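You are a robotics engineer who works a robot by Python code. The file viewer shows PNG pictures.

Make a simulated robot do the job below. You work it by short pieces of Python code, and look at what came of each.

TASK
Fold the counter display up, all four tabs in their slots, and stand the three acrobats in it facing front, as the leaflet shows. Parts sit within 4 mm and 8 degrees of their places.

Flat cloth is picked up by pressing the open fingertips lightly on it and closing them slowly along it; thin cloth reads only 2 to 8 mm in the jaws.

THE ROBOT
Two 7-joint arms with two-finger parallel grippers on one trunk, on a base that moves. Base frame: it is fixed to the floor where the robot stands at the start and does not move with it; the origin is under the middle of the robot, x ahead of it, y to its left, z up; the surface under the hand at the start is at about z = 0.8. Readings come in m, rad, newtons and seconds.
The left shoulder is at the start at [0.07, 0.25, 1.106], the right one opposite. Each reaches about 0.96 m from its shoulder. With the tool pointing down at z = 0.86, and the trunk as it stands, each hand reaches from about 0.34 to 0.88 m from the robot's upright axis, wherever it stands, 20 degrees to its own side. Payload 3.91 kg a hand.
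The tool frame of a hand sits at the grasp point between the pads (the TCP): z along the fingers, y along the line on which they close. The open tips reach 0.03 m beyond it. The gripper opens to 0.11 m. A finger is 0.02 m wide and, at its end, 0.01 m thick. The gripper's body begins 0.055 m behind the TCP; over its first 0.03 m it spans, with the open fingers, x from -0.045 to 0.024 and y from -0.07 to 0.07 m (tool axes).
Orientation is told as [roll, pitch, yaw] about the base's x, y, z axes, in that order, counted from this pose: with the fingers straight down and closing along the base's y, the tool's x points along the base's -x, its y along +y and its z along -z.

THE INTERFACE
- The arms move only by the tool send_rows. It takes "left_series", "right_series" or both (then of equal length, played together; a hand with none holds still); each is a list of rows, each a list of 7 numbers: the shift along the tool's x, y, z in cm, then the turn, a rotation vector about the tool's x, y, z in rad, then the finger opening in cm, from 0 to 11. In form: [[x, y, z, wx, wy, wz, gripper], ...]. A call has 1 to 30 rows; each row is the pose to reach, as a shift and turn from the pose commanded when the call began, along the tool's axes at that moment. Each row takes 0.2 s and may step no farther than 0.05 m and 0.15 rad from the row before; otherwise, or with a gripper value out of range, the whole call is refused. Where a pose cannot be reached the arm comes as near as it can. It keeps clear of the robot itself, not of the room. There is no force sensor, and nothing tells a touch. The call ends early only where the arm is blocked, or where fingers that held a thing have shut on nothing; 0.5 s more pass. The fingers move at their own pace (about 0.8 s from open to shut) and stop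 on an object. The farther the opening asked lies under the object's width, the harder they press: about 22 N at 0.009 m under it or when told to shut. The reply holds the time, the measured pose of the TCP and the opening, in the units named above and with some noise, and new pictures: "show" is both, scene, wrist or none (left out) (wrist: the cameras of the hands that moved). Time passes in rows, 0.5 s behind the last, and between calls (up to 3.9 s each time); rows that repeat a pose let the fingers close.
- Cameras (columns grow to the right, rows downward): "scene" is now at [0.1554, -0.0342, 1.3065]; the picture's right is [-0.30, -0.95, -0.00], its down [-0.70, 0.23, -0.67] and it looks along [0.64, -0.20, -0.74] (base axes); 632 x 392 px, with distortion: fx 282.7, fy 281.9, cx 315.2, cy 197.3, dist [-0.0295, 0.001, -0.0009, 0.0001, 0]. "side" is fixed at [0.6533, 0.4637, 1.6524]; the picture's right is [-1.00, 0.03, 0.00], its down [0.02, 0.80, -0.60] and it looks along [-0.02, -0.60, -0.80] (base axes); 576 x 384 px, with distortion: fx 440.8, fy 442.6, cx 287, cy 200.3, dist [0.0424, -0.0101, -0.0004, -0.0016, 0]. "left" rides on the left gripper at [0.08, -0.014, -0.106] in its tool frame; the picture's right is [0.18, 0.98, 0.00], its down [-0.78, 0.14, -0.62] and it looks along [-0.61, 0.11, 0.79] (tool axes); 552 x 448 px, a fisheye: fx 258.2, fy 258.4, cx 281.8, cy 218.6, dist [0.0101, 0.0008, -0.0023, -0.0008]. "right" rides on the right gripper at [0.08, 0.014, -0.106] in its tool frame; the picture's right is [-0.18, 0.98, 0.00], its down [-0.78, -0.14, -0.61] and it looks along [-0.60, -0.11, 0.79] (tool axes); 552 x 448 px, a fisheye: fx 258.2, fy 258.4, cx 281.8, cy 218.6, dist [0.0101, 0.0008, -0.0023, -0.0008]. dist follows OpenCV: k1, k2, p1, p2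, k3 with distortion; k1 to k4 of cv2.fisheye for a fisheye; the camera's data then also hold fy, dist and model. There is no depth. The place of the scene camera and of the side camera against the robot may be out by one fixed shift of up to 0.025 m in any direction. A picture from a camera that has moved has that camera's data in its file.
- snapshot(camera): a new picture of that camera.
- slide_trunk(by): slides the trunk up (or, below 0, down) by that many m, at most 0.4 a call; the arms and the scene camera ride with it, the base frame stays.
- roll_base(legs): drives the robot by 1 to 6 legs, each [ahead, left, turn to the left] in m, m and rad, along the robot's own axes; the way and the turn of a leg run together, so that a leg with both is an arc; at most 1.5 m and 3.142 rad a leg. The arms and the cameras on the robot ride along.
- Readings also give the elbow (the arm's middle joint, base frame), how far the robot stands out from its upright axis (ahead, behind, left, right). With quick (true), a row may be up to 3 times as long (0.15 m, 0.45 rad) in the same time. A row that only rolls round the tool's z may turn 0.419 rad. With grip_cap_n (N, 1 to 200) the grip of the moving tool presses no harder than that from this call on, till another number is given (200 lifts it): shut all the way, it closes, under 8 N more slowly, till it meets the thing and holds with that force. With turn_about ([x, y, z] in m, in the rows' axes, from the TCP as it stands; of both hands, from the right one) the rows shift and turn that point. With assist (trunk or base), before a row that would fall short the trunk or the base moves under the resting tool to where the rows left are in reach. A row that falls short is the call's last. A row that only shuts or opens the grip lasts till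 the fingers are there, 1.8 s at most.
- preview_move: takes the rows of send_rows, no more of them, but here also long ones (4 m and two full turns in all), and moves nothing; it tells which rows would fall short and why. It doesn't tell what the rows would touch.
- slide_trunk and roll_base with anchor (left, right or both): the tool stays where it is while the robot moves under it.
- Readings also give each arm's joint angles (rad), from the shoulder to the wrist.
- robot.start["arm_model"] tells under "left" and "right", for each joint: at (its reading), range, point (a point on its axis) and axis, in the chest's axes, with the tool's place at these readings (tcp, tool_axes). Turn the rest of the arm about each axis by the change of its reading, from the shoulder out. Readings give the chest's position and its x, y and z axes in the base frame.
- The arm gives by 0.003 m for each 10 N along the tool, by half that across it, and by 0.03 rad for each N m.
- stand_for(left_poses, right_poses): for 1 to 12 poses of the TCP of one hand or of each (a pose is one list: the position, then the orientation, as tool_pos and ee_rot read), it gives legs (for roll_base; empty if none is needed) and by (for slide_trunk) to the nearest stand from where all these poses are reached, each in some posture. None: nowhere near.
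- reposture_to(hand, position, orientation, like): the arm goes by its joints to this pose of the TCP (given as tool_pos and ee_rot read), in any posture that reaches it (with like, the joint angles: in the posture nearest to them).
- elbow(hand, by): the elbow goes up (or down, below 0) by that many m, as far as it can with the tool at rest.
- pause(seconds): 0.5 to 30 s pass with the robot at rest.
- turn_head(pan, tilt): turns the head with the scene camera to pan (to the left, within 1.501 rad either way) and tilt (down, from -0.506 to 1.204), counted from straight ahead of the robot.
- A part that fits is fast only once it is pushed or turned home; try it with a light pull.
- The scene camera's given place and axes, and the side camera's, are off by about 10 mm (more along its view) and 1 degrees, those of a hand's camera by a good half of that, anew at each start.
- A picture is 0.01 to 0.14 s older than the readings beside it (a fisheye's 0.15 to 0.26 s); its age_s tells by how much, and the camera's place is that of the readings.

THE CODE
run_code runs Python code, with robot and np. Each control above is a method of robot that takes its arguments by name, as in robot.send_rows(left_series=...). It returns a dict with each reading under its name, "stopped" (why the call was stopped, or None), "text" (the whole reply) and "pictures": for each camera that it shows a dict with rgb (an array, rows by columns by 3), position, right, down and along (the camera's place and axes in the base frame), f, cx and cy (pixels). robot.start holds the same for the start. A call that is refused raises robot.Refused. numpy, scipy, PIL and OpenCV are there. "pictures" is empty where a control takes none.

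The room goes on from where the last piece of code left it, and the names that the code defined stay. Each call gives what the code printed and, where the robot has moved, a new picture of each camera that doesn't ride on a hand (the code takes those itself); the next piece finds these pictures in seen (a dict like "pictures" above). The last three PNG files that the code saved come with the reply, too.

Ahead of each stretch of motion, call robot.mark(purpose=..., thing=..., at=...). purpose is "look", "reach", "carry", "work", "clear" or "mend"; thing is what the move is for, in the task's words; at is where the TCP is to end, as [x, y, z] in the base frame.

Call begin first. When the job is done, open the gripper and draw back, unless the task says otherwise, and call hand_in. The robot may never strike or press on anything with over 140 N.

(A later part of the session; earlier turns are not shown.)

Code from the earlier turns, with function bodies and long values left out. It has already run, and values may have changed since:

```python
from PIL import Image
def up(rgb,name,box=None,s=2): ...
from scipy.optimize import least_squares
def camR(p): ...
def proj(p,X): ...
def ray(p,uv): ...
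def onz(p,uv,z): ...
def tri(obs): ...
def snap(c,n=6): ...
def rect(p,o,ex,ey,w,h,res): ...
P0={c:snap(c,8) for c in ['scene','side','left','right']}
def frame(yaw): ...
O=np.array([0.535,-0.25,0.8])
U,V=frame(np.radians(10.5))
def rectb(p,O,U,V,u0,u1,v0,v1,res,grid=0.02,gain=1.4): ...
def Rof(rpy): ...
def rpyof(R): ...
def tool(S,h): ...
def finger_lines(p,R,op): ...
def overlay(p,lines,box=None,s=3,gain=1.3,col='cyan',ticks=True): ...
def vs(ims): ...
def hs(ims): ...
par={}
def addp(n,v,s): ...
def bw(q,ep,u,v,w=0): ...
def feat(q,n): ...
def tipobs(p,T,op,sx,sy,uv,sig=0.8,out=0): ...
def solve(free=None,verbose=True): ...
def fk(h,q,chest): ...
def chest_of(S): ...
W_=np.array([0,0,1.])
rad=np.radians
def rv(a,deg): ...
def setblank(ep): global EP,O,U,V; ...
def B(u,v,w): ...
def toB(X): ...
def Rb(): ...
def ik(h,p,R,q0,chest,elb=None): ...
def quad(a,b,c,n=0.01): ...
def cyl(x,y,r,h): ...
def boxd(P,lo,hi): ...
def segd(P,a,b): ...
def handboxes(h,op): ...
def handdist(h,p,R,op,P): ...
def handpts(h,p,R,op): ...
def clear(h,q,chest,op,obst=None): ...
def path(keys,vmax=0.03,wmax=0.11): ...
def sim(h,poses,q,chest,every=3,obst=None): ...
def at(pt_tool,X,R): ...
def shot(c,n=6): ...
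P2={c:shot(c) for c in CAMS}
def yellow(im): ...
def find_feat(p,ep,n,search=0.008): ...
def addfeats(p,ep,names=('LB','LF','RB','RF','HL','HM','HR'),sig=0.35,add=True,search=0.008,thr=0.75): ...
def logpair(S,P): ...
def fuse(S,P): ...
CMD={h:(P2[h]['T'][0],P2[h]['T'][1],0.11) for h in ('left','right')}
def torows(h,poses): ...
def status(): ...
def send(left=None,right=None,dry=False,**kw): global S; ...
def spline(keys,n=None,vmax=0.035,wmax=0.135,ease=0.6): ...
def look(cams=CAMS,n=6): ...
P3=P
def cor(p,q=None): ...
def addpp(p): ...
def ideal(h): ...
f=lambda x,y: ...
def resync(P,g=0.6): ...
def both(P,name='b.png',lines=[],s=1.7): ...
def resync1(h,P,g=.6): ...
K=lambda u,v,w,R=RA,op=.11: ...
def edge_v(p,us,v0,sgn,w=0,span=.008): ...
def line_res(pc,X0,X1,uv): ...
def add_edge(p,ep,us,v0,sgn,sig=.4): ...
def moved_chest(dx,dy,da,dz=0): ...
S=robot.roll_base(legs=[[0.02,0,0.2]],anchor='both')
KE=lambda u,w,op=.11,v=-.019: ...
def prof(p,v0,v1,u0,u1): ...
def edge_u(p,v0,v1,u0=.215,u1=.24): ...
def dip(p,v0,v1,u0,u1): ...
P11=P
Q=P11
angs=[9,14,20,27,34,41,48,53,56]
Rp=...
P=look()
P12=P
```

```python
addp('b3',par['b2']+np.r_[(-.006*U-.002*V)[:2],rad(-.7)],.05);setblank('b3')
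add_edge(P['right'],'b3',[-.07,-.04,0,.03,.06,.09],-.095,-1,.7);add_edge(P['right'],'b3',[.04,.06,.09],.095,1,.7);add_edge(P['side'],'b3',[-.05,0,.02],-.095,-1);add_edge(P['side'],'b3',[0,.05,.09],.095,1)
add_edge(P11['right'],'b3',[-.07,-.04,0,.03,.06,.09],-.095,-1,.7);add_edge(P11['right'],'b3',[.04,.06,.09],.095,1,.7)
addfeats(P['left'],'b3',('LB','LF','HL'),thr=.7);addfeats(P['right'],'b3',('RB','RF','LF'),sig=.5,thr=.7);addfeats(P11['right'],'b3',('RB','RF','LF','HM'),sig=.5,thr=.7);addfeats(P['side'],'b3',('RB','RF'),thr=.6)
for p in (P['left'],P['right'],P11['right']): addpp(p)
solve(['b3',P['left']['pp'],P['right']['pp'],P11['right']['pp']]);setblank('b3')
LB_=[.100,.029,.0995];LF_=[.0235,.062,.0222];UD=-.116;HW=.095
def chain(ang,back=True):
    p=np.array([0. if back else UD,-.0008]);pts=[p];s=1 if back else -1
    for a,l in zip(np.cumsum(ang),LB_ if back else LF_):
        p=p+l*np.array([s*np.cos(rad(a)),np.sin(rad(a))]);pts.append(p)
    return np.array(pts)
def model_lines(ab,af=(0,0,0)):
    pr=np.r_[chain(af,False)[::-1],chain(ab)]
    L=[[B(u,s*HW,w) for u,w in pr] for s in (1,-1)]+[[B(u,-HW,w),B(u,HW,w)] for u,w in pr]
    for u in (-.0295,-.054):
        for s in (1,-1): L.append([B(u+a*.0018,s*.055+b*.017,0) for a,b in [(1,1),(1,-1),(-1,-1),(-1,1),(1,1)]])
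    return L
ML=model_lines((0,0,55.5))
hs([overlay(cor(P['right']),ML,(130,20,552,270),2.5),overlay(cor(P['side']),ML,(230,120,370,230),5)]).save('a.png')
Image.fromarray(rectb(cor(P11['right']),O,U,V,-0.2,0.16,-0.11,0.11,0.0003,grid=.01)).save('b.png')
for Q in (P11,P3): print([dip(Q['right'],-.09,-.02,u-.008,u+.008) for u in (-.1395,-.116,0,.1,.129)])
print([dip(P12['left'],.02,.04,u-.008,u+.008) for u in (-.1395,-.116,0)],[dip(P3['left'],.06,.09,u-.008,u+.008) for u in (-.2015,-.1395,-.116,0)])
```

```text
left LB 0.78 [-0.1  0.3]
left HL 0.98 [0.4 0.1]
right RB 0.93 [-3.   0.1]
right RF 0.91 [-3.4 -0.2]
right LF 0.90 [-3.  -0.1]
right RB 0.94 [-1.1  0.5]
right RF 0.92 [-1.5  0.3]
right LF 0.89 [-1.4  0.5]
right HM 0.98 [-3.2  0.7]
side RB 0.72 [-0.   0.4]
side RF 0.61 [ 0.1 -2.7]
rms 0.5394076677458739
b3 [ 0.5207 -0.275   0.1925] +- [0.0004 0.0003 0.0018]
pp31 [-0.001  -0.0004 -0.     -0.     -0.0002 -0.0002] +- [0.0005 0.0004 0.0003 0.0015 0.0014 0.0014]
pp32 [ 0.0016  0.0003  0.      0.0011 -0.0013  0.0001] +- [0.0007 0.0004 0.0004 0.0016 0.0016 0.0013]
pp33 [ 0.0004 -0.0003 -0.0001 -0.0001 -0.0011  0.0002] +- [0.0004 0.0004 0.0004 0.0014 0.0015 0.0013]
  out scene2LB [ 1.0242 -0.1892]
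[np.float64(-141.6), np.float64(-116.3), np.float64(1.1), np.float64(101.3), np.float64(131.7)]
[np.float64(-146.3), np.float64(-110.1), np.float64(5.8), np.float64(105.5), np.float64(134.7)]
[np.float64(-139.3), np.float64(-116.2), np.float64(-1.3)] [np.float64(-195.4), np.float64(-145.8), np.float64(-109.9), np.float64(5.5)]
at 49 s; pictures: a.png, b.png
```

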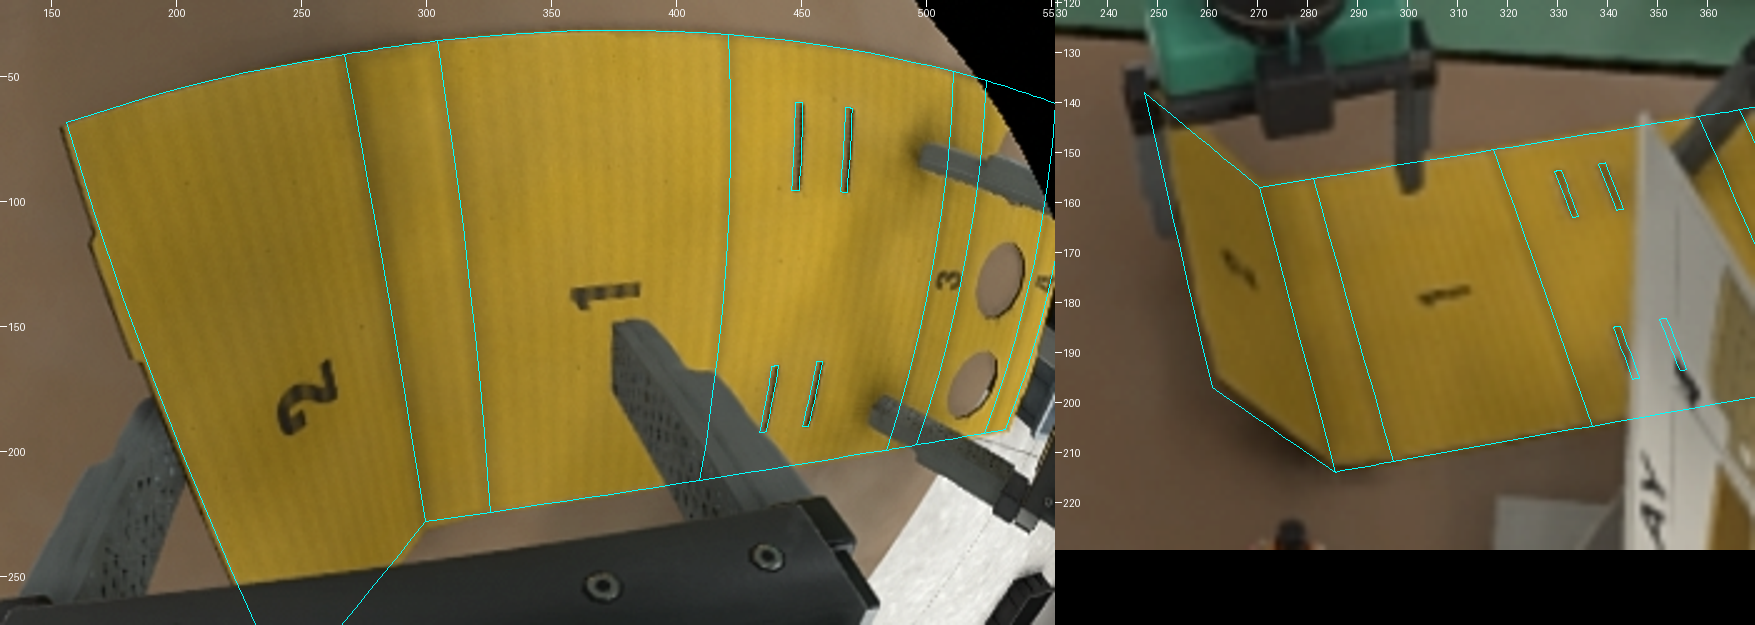

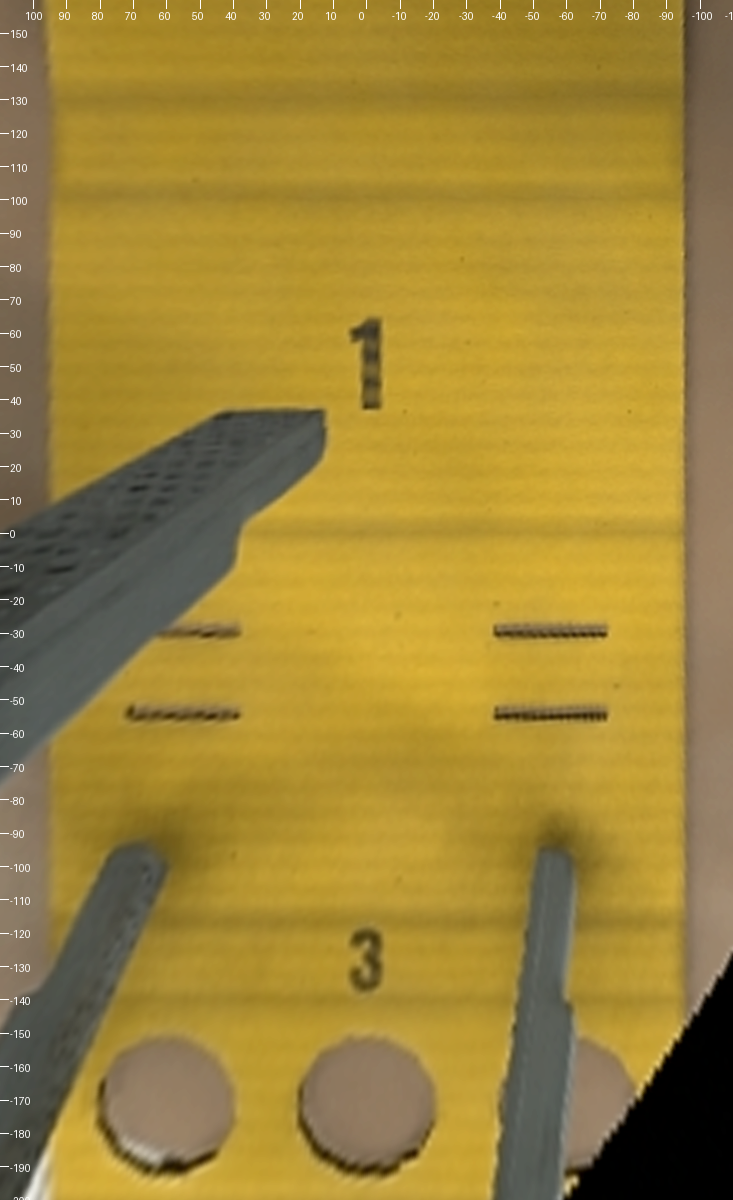

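```python
LB_=[.1002,.0293,.0995]
RT0=rv(W_,90)@Rb()
def topgrip(ang,s=.104,v=-.017,op=0):
    c=chain(ang)[2];t=sum(ang);d=np.array([np.cos(rad(t)),np.sin(rad(t))]);x=c+s*d
    return B(x[0],v,x[1]),rv(V,-(t-90))@RT0,op
def interp(keys,ns):
    out=[]
    for a,b,n in zip(keys[:-1],keys[1:],ns): out+=[np.array(a)+(np.array(b)-np.array(a))*t for t in np.arange(1,n+1)/n]
    return out
g=topgrip((0,0,90));print(toB(CMD['right'][0]),toB(g[0]))
Rp=[(g[0],g[1],o) for o in (.09,.07,.05,.03,.015,0,0,0)]
Rp+=[topgrip(a) for a in interp([(0,0,90),(3,22,65),(30,28,32),(62,25,8),(78,22,2),(82,21,1)],[3,4,4,3,2])]
robot.mark(purpose='work',thing='counter display: raise back wall (panel 1)',at=list(map(float,Rp[-1][0])))
q=sim('right',Rp[8:],S['right_joint angles'],chest_of(S),5)
send(None,Rp,grip_cap_n=12)
P=look();P13=P;both(P,lines=model_lines((82,21,1)))
overlay(cor(P['side']),model_lines((82,21,1)),(250,70,400,230),6).save('a.png')
```

```text
[ 0.1295 -0.0158  0.1039] [ 0.1295 -0.017   0.1032]
0 [ 0.651 -0.267  0.911] [ 1.06  0.37 -1.15  1.35 -2.08  1.66  2.41] err 0.00 elb [ 0.45 -0.58  1.08] ('leaflet', np.float64(0.129))
5 [ 0.633 -0.27   0.967] [ 1.1   0.41 -1.11  1.47 -2.03  1.76  2.48] err 0.00 elb [ 0.45 -0.59  1.09] ('leaflet', np.float64(0.114))
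10 [ 0.563 -0.284  1.022] [ 1.1   0.5  -1.07  1.82 -2.01  1.86  2.69] err 0.00 elb [ 0.45 -0.63  1.1 ] ('leaflet', np.float64(0.112))
15 [ 0.506 -0.295  1.029] [ 1.05  0.57 -1.09  2.09 -2.13  1.86  2.84] err 0.00 elb [ 0.43 -0.65  1.09] ('leaflet', np.float64(0.116))
t 58.2 rows 24 stopped None chest [-0.0163, -0.2787, 1.2542]
["right joints allow a turn about the tool's z of: [0.175, -6.109]"]
left B [-103.7    2.2   31.7] err mm [ 0.4 -1.4  7.7] deg [-0.  -0.7 -0.7] op 0.1099 q [1.292, -0.012, -2.051, 1.834, -2.484, 1.461, -1.038] elb [0.3817, 0.0286, 1.1358] ('leaflet', np.float64(0.085))
right B [-17.  -16.9 226.7] err mm [ 0.9  0.1 -1.2] deg [-0.2 -0.  -0.2] op 0.0016 q [1.093, 0.585, -1.14, 2.094, -2.107, 1.833, 2.871] elb [0.4338, -0.6556, 1.1053] ('leaflet', np.float64(0.116))
at 58 s; pictures: scene, side, b.png, a.png
```

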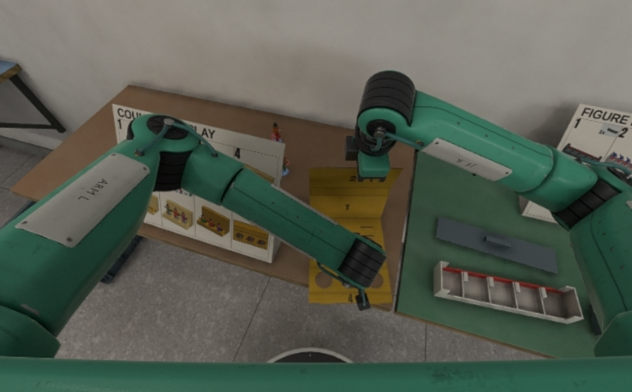

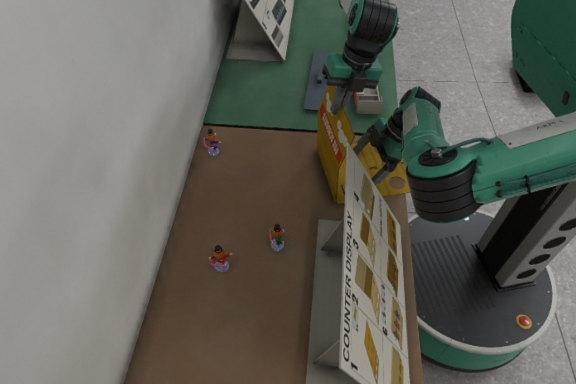

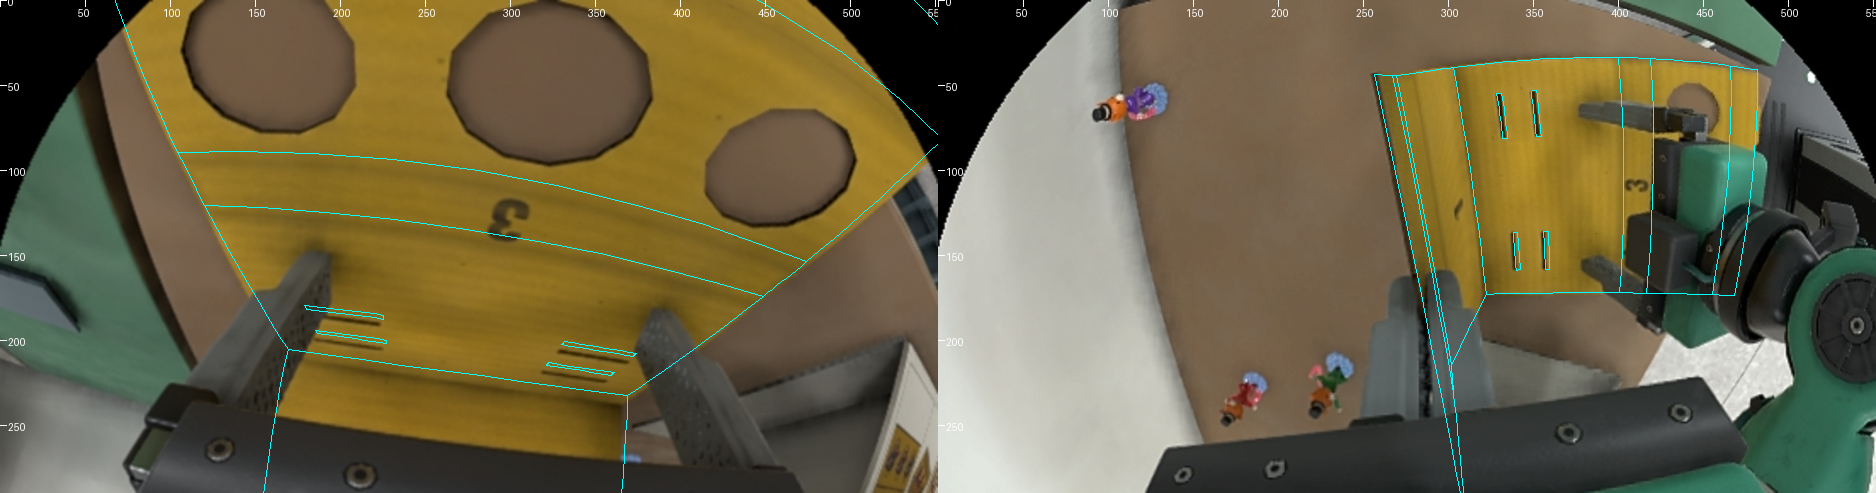

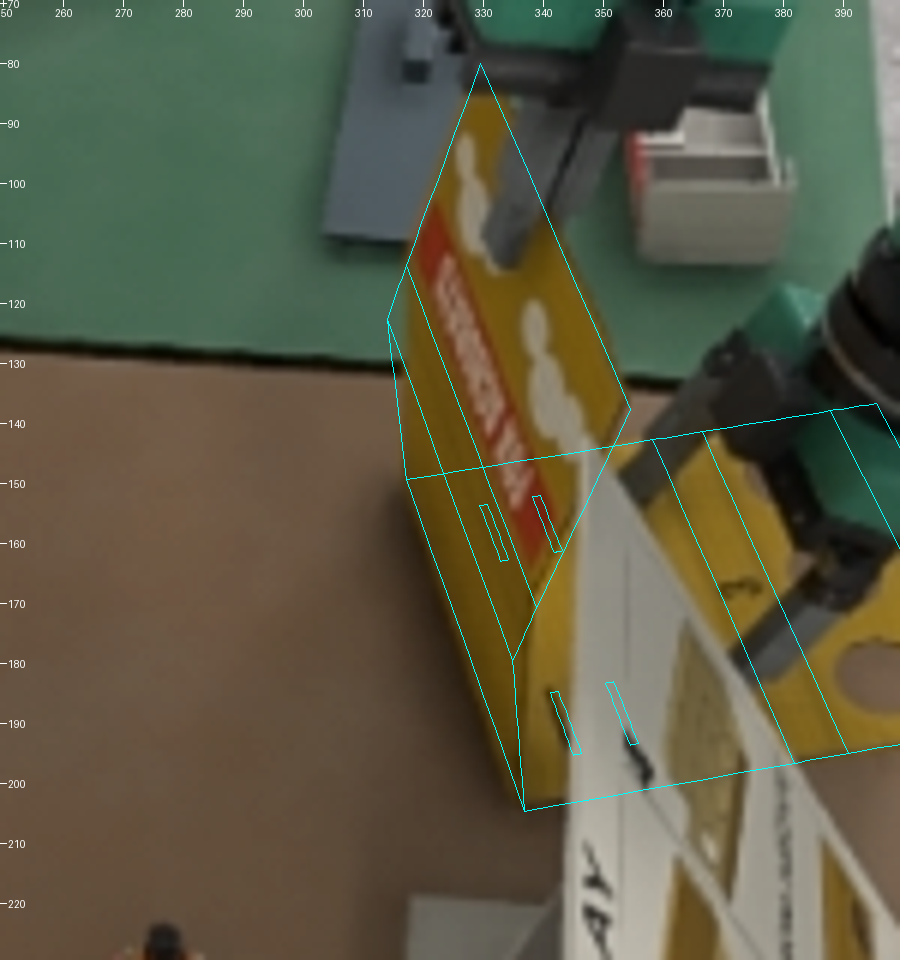

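```python
def sidegrip(ang,s=.028,v=-.08,psi=0,op=0,n=0):
    c=chain(ang)[2];t=sum(ang);d=np.array([np.cos(rad(t)),np.sin(rad(t))]);x=c+s*d+n*np.array([-d[1],d[0]])
    R=rv(V,-(t-90))@rv(U,90+psi)@RT0
    return at([0,0,.018],B(x[0],v,x[1]),R),R,op
c=CMD['right']
Rp=[(c[0],c[1],.016)]+spline([(c[0],c[1],.016),sidegrip((85,3,13),.082,-.07,-72,.018),sidegrip((84,0,12),.06,-.08,-45,.05),sidegrip((80,0,12),.028,-.08,-20,.11)],vmax=.02,wmax=.12)
fold=[sidegrip(a[:3],psi=a[3]) for a in interp([(80,0,12,-20),(68,60,52,0),(68,100,95,20),(90,90,90,20)],[13,13,4])]
q=sim('right',Rp+fold,S['right_joint angles'],chest_of(S),4)
LH=handpts('left',*CMD['left'])
print([round(handdist('right',*k,LH).min(),3) for k in Rp+fold]);print([round(handpts('right',*k)[:,2].min()-.8,3) for k in Rp+fold])
robot.mark(purpose='reach',thing='counter display: side edge of panel 2',at=list(map(float,Rp[-1][0])))
send(None,Rp)
P=look();P14=P;both(P)
```

```text
0 [ 0.506 -0.295  1.029] [ 1.09  0.59 -1.14  2.09 -2.1   1.83  2.86] err 0.00 elb [ 0.44 -0.66  1.1 ] ('leaflet', np.float64(0.116))
4 [ 0.526 -0.351  1.027] [ 0.94  0.83 -0.94  2.09 -1.88  1.51  2.61] err 0.00 elb [ 0.38 -0.75  1.1 ] ('tray', np.float64(0.174))
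8 [ 0.543 -0.365  1.004] [ 0.71  0.91 -0.76  1.93 -1.51  1.2   2.24] err 0.00 elb [ 0.33 -0.78  1.07] ('tray', np.float64(0.145))
12 [ 0.559 -0.366  0.967] [ 0.49  0.81 -0.6   1.7  -1.13  1.15  1.84] err 0.00 elb [ 0.29 -0.76  1.01] ('tray', np.float64(0.089))
16 [ 0.548 -0.369  0.958] [ 0.33  0.76 -0.46  1.72 -1.08  1.09  1.42] err 0.00 elb [ 0.26 -0.76  0.98] ('lid', np.float64(0.068))
20 [ 0.536 -0.372  0.945] [ 0.21  0.66 -0.32  1.69 -1.04  1.14  0.85] err 0.00 elb [ 0.22 -0.73  0.95] ('tray', np.float64(0.046))
24 [ 0.531 -0.373  0.927] [ 0.19  0.55 -0.25  1.59 -1.02  1.3   0.31] err 0.00 elb [ 0.21 -0.7   0.92] ('tray', np.float64(0.019))
28 [ 0.53  -0.373  0.909] [ 0.22  0.49 -0.23  1.49 -1.06  1.47 -0.18] err 0.00 elb [ 0.23 -0.68  0.91] ('tray', np.float64(0.007))
32 [ 0.533 -0.372  0.894] [ 0.27  0.47 -0.24  1.44 -1.16  1.56 -0.62] err 0.00 elb [ 0.24 -0.66  0.91] ('tray', np.float64(0.009))
36 [ 0.539 -0.371  0.883] [ 0.29  0.47 -0.24  1.47 -1.3   1.55 -1.01] err 0.00 elb [ 0.25 -0.66  0.92] ('tray', np.float64(0.015))
40 [ 0.537 -0.371  0.88 ] [ 0.24  0.49 -0.22  1.57 -1.41  1.47 -1.3 ] err 0.00 elb [ 0.23 -0.67  0.91] ('tray', np.float64(0.018))
43 [ 0.51  -0.376  0.879] [ 0.15  0.5  -0.19  1.67 -1.42  1.43 -1.37] err 0.00 elb [ 0.2  -0.68  0.91] ('tray', np.float64(0.017))
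[np.float64(0.064), np.float64(0.066), np.float64(0.071), np.float64(0.079), np.float64(0.089), np.float64(0.098), np.float64(0.105), np.float64(0.101), np.float64(0.096), np.float64(0.091), np.float64(0.084), np.float64(0.076), np.float64(0.069), np.float64(0.065), np.float64(0.105), np.float64(0.099), np.float64(0.092), np.float64(0.086), np.float64(0.081), np.float64(0.079), np.float64(0.078), np.float64(0.079), np.float64(0.078), np.float64(0.076), np.float64(0.075), np.float64(0.075), np.float64(0.075), np.float64(0.074), np.float64(0.073), np.float64(0.07), np.float64(0.068), np.float64(0.068), np.float64(0.068), np.float64(0.069), np.float64(0.07), np.float64(0.073), np.float64(0.075), np.float64(0.079), np.float64(0.082), np.float64(0.084), np.float64(0.075), np.float64(0.066), np.float64(0.057), np.float64(0.049)]
[np.float64(0.196), np.float64(0.195), np.float64(0.194), np.float64(0.193), np.float64(0.192), np.float64(0.189), np.float64(0.184), np.float64(0.178), np.float64(0.171), np.float64(0.164), np.float64(0.14), np.float64(0.116), np.float64(0.096), np.float64(0.086), np.float64(0.078), np.float64(0.072), np.float64(0.066), np.float64(0.061), np.float64(0.058), np.float64(0.056), np.float64(0.055), np.float64(0.056), np.float64(0.058), np.float64(0.057), np.float64(0.051), np.float64(0.047), np.float64(0.045), np.float64(0.036), np.float64(0.029), np.float64(0.023), np.float64(0.019), np.float64(0.017), np.float64(0.016), np.float64(0.016), np.float64(0.018), np.float64(0.021), np.float64(0.026), np.float64(0.031), np.float64(0.038), np.float64(0.046), np.float64(0.05), np.float64(0.052), np.float64(0.054), np.float64(0.055)]
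t 61.6 rows 14 stopped None chest [-0.0173, -0.28, 1.2547]
["right joints allow a turn about the tool's z of: [2.269, -4.887]"]
left B [-103.7    2.4   31.3] err mm [ 0.4 -1.2  7.3] deg [-0.  -0.7 -0.6] op 0.1102 q [1.292, -0.009, -2.051, 1.836, -2.485, 1.457, -1.037] elb [0.3811, 0.0303, 1.1349] ('leaflet', np.float64(0.087))
right B [ 20.6 -97.4 161.1] err mm [-0.6 -0.5  0.2] deg [0.1 0.1 0.1] op 0.1101 q [0.489, 0.808, -0.614, 1.677, -1.079, 1.138, 1.799] elb [0.2924, -0.7615, 1.013] ('lid', np.float64(0.087))
at 62 s; pictures: scene, side, b.png
```

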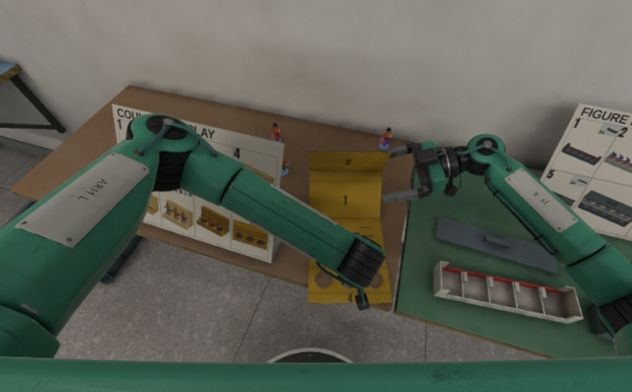

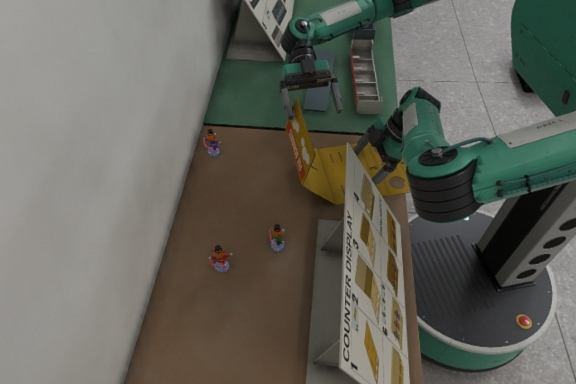

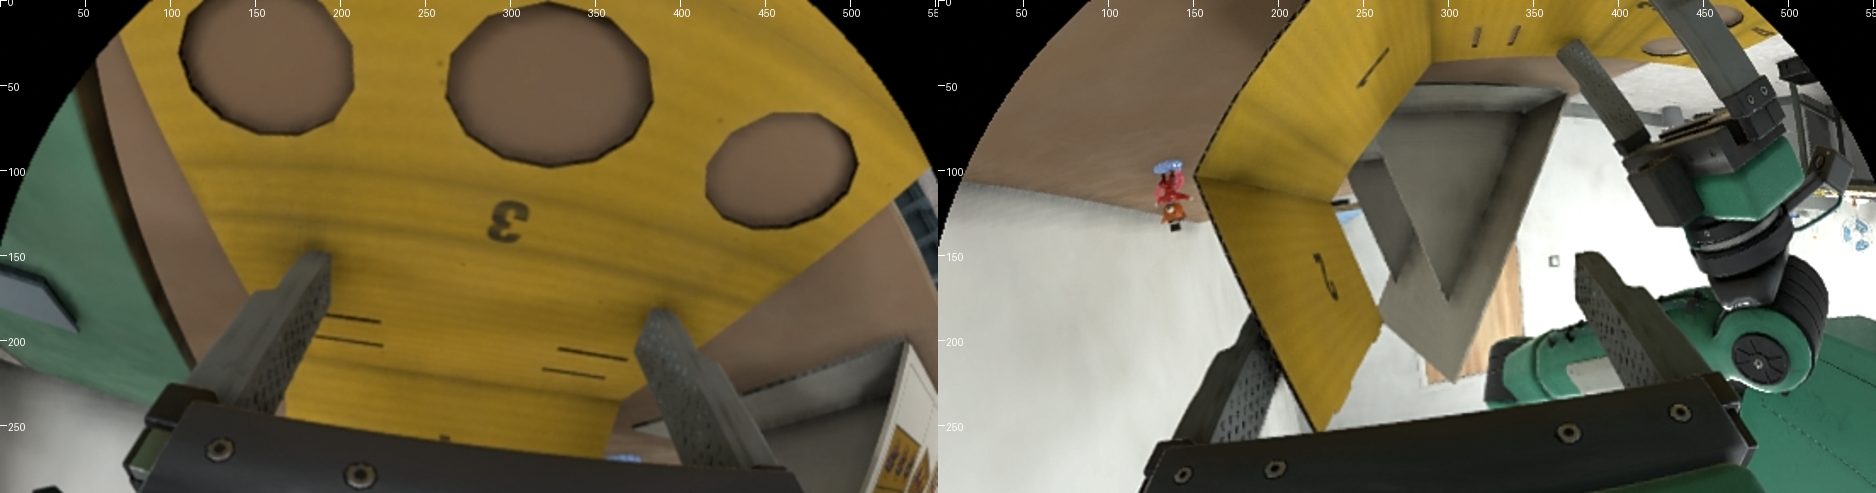

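```python
def fit_chain(obs,a0,back=True):
    # obs: (pic, index of chain point, side, uv)
    def res(x):
        c=chain(x[:3],back)
        return np.concatenate([proj(cor(p),B(c[i,0]+x[3]/1000,s*HW+x[4]/1000,c[i,1]))-uv for p,i,s,uv in obs]+[(x[:3]-a0)/30,x[3:]/2])
    o=least_squares(res,np.r_[a0,0,0]);print(np.round(o.x,1),np.round(o.fun,1));return o.x
ML=model_lines((48,0,48))
hs([overlay(cor(P['right']),[],(130,0,330,270),4),overlay(cor(P['side']),[],(270,90,360,215),8)]).save('a.png')
hs([overlay(cor(P['right']),ML,(130,0,400,270),3),overlay(cor(P['side']),ML,(270,90,360,215),6)]).save('b.png')
addfeats(P['left'],'b3',('LB','LF','HL'),thr=.6,add=False)
```

```text
left LB 0.79 [ 5.1 -0.7]
left LF 0.62 [ 4.7 -6.7]
left HL 0.97 [4.7 1.7]
at 62 s; pictures: a.png, b.png
```

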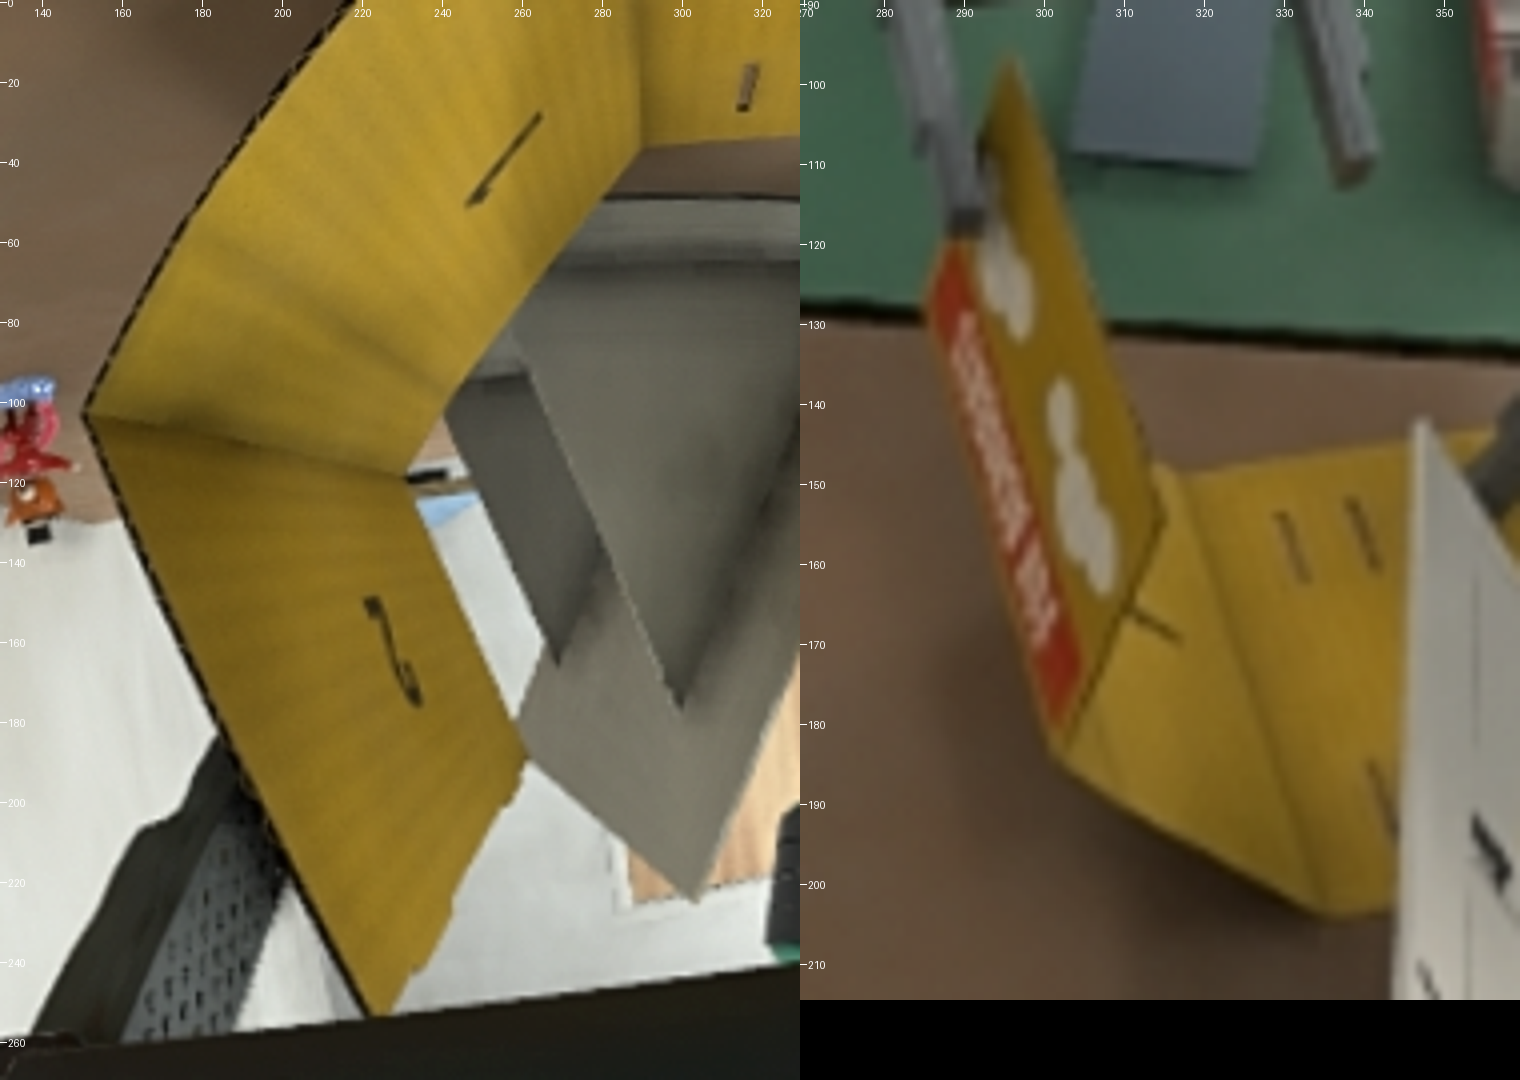

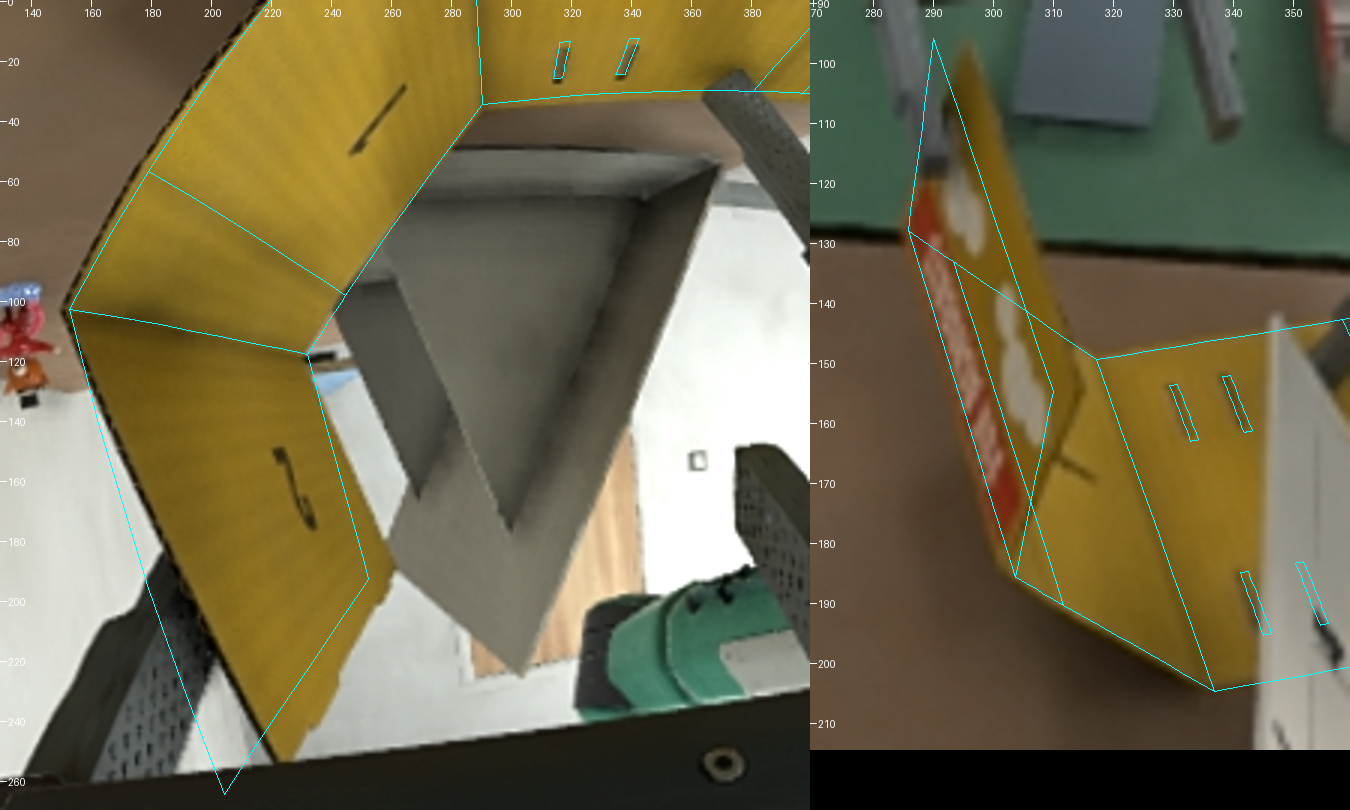

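```python
def handboxes(h,op):
    cy=-.015 if h=='left' else .015
    return [([-.01,op/2,.01],[.01,op/2+.0105,.03]),([-.01,-op/2-.0105,.01],[.01,-op/2,.03]),([-.01,op/2,-.07],[.01,op/2+.0155,.01]),([-.01,-op/2-.0155,-.07],[.01,-op/2,.01]),
     ([-.024,-.058,-.105],[.024,.058,-.055]),([-.045,-.025,-.11],[-.02,.025,-.06]),([-.036,-.036,-.15],[.036,.036,-.1]),([.062,cy-.02,-.135],[.108,cy+.02,-.092])]
def boxlines(h,p,R,op):
    L=[]
    for lo,hi in handboxes(h,op):
        c=[[lo,hi][k] for k in (0,1)]
        for z in (0,1): L.append([p+R@np.array([c[i][0],c[j][1],c[z][2]]) for i,j in [(0,0),(0,1),(1,1),(1,0),(0,0)]])
        for i in (0,1):
            for j in (0,1): L.append([p+R@np.array([c[i][0],c[j][1],c[z][2]]) for z in (0,1)])
    return L
BL_=boxlines('left',*P['left']['T'],.11)
hs([overlay(cor(P['right']),BL_,(350,0,552,250),4),overlay(cor(P13['right']),BL_,(360,40,552,260),4)]).save('a.png')
hs([overlay(cor(P0['side']),boxlines('right',*P0['right']['T'],.11),(340,0,440,100),7),overlay(cor(P0['scene']),boxlines('left',*P0['left']['T'],.11),(60,140,270,300),4)]).save('b.png')
# tray top corners
hs([overlay(cor(P2['right']),[],(330,40,410,120),8),overlay(cor(P3['right']),[],(290,170,370,250),8),overlay(cor(P0['side']),[],(345,80,395,120),10)]).save('c.png')
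```

```text
at 62 s; pictures: a.png, b.png, c.png
```

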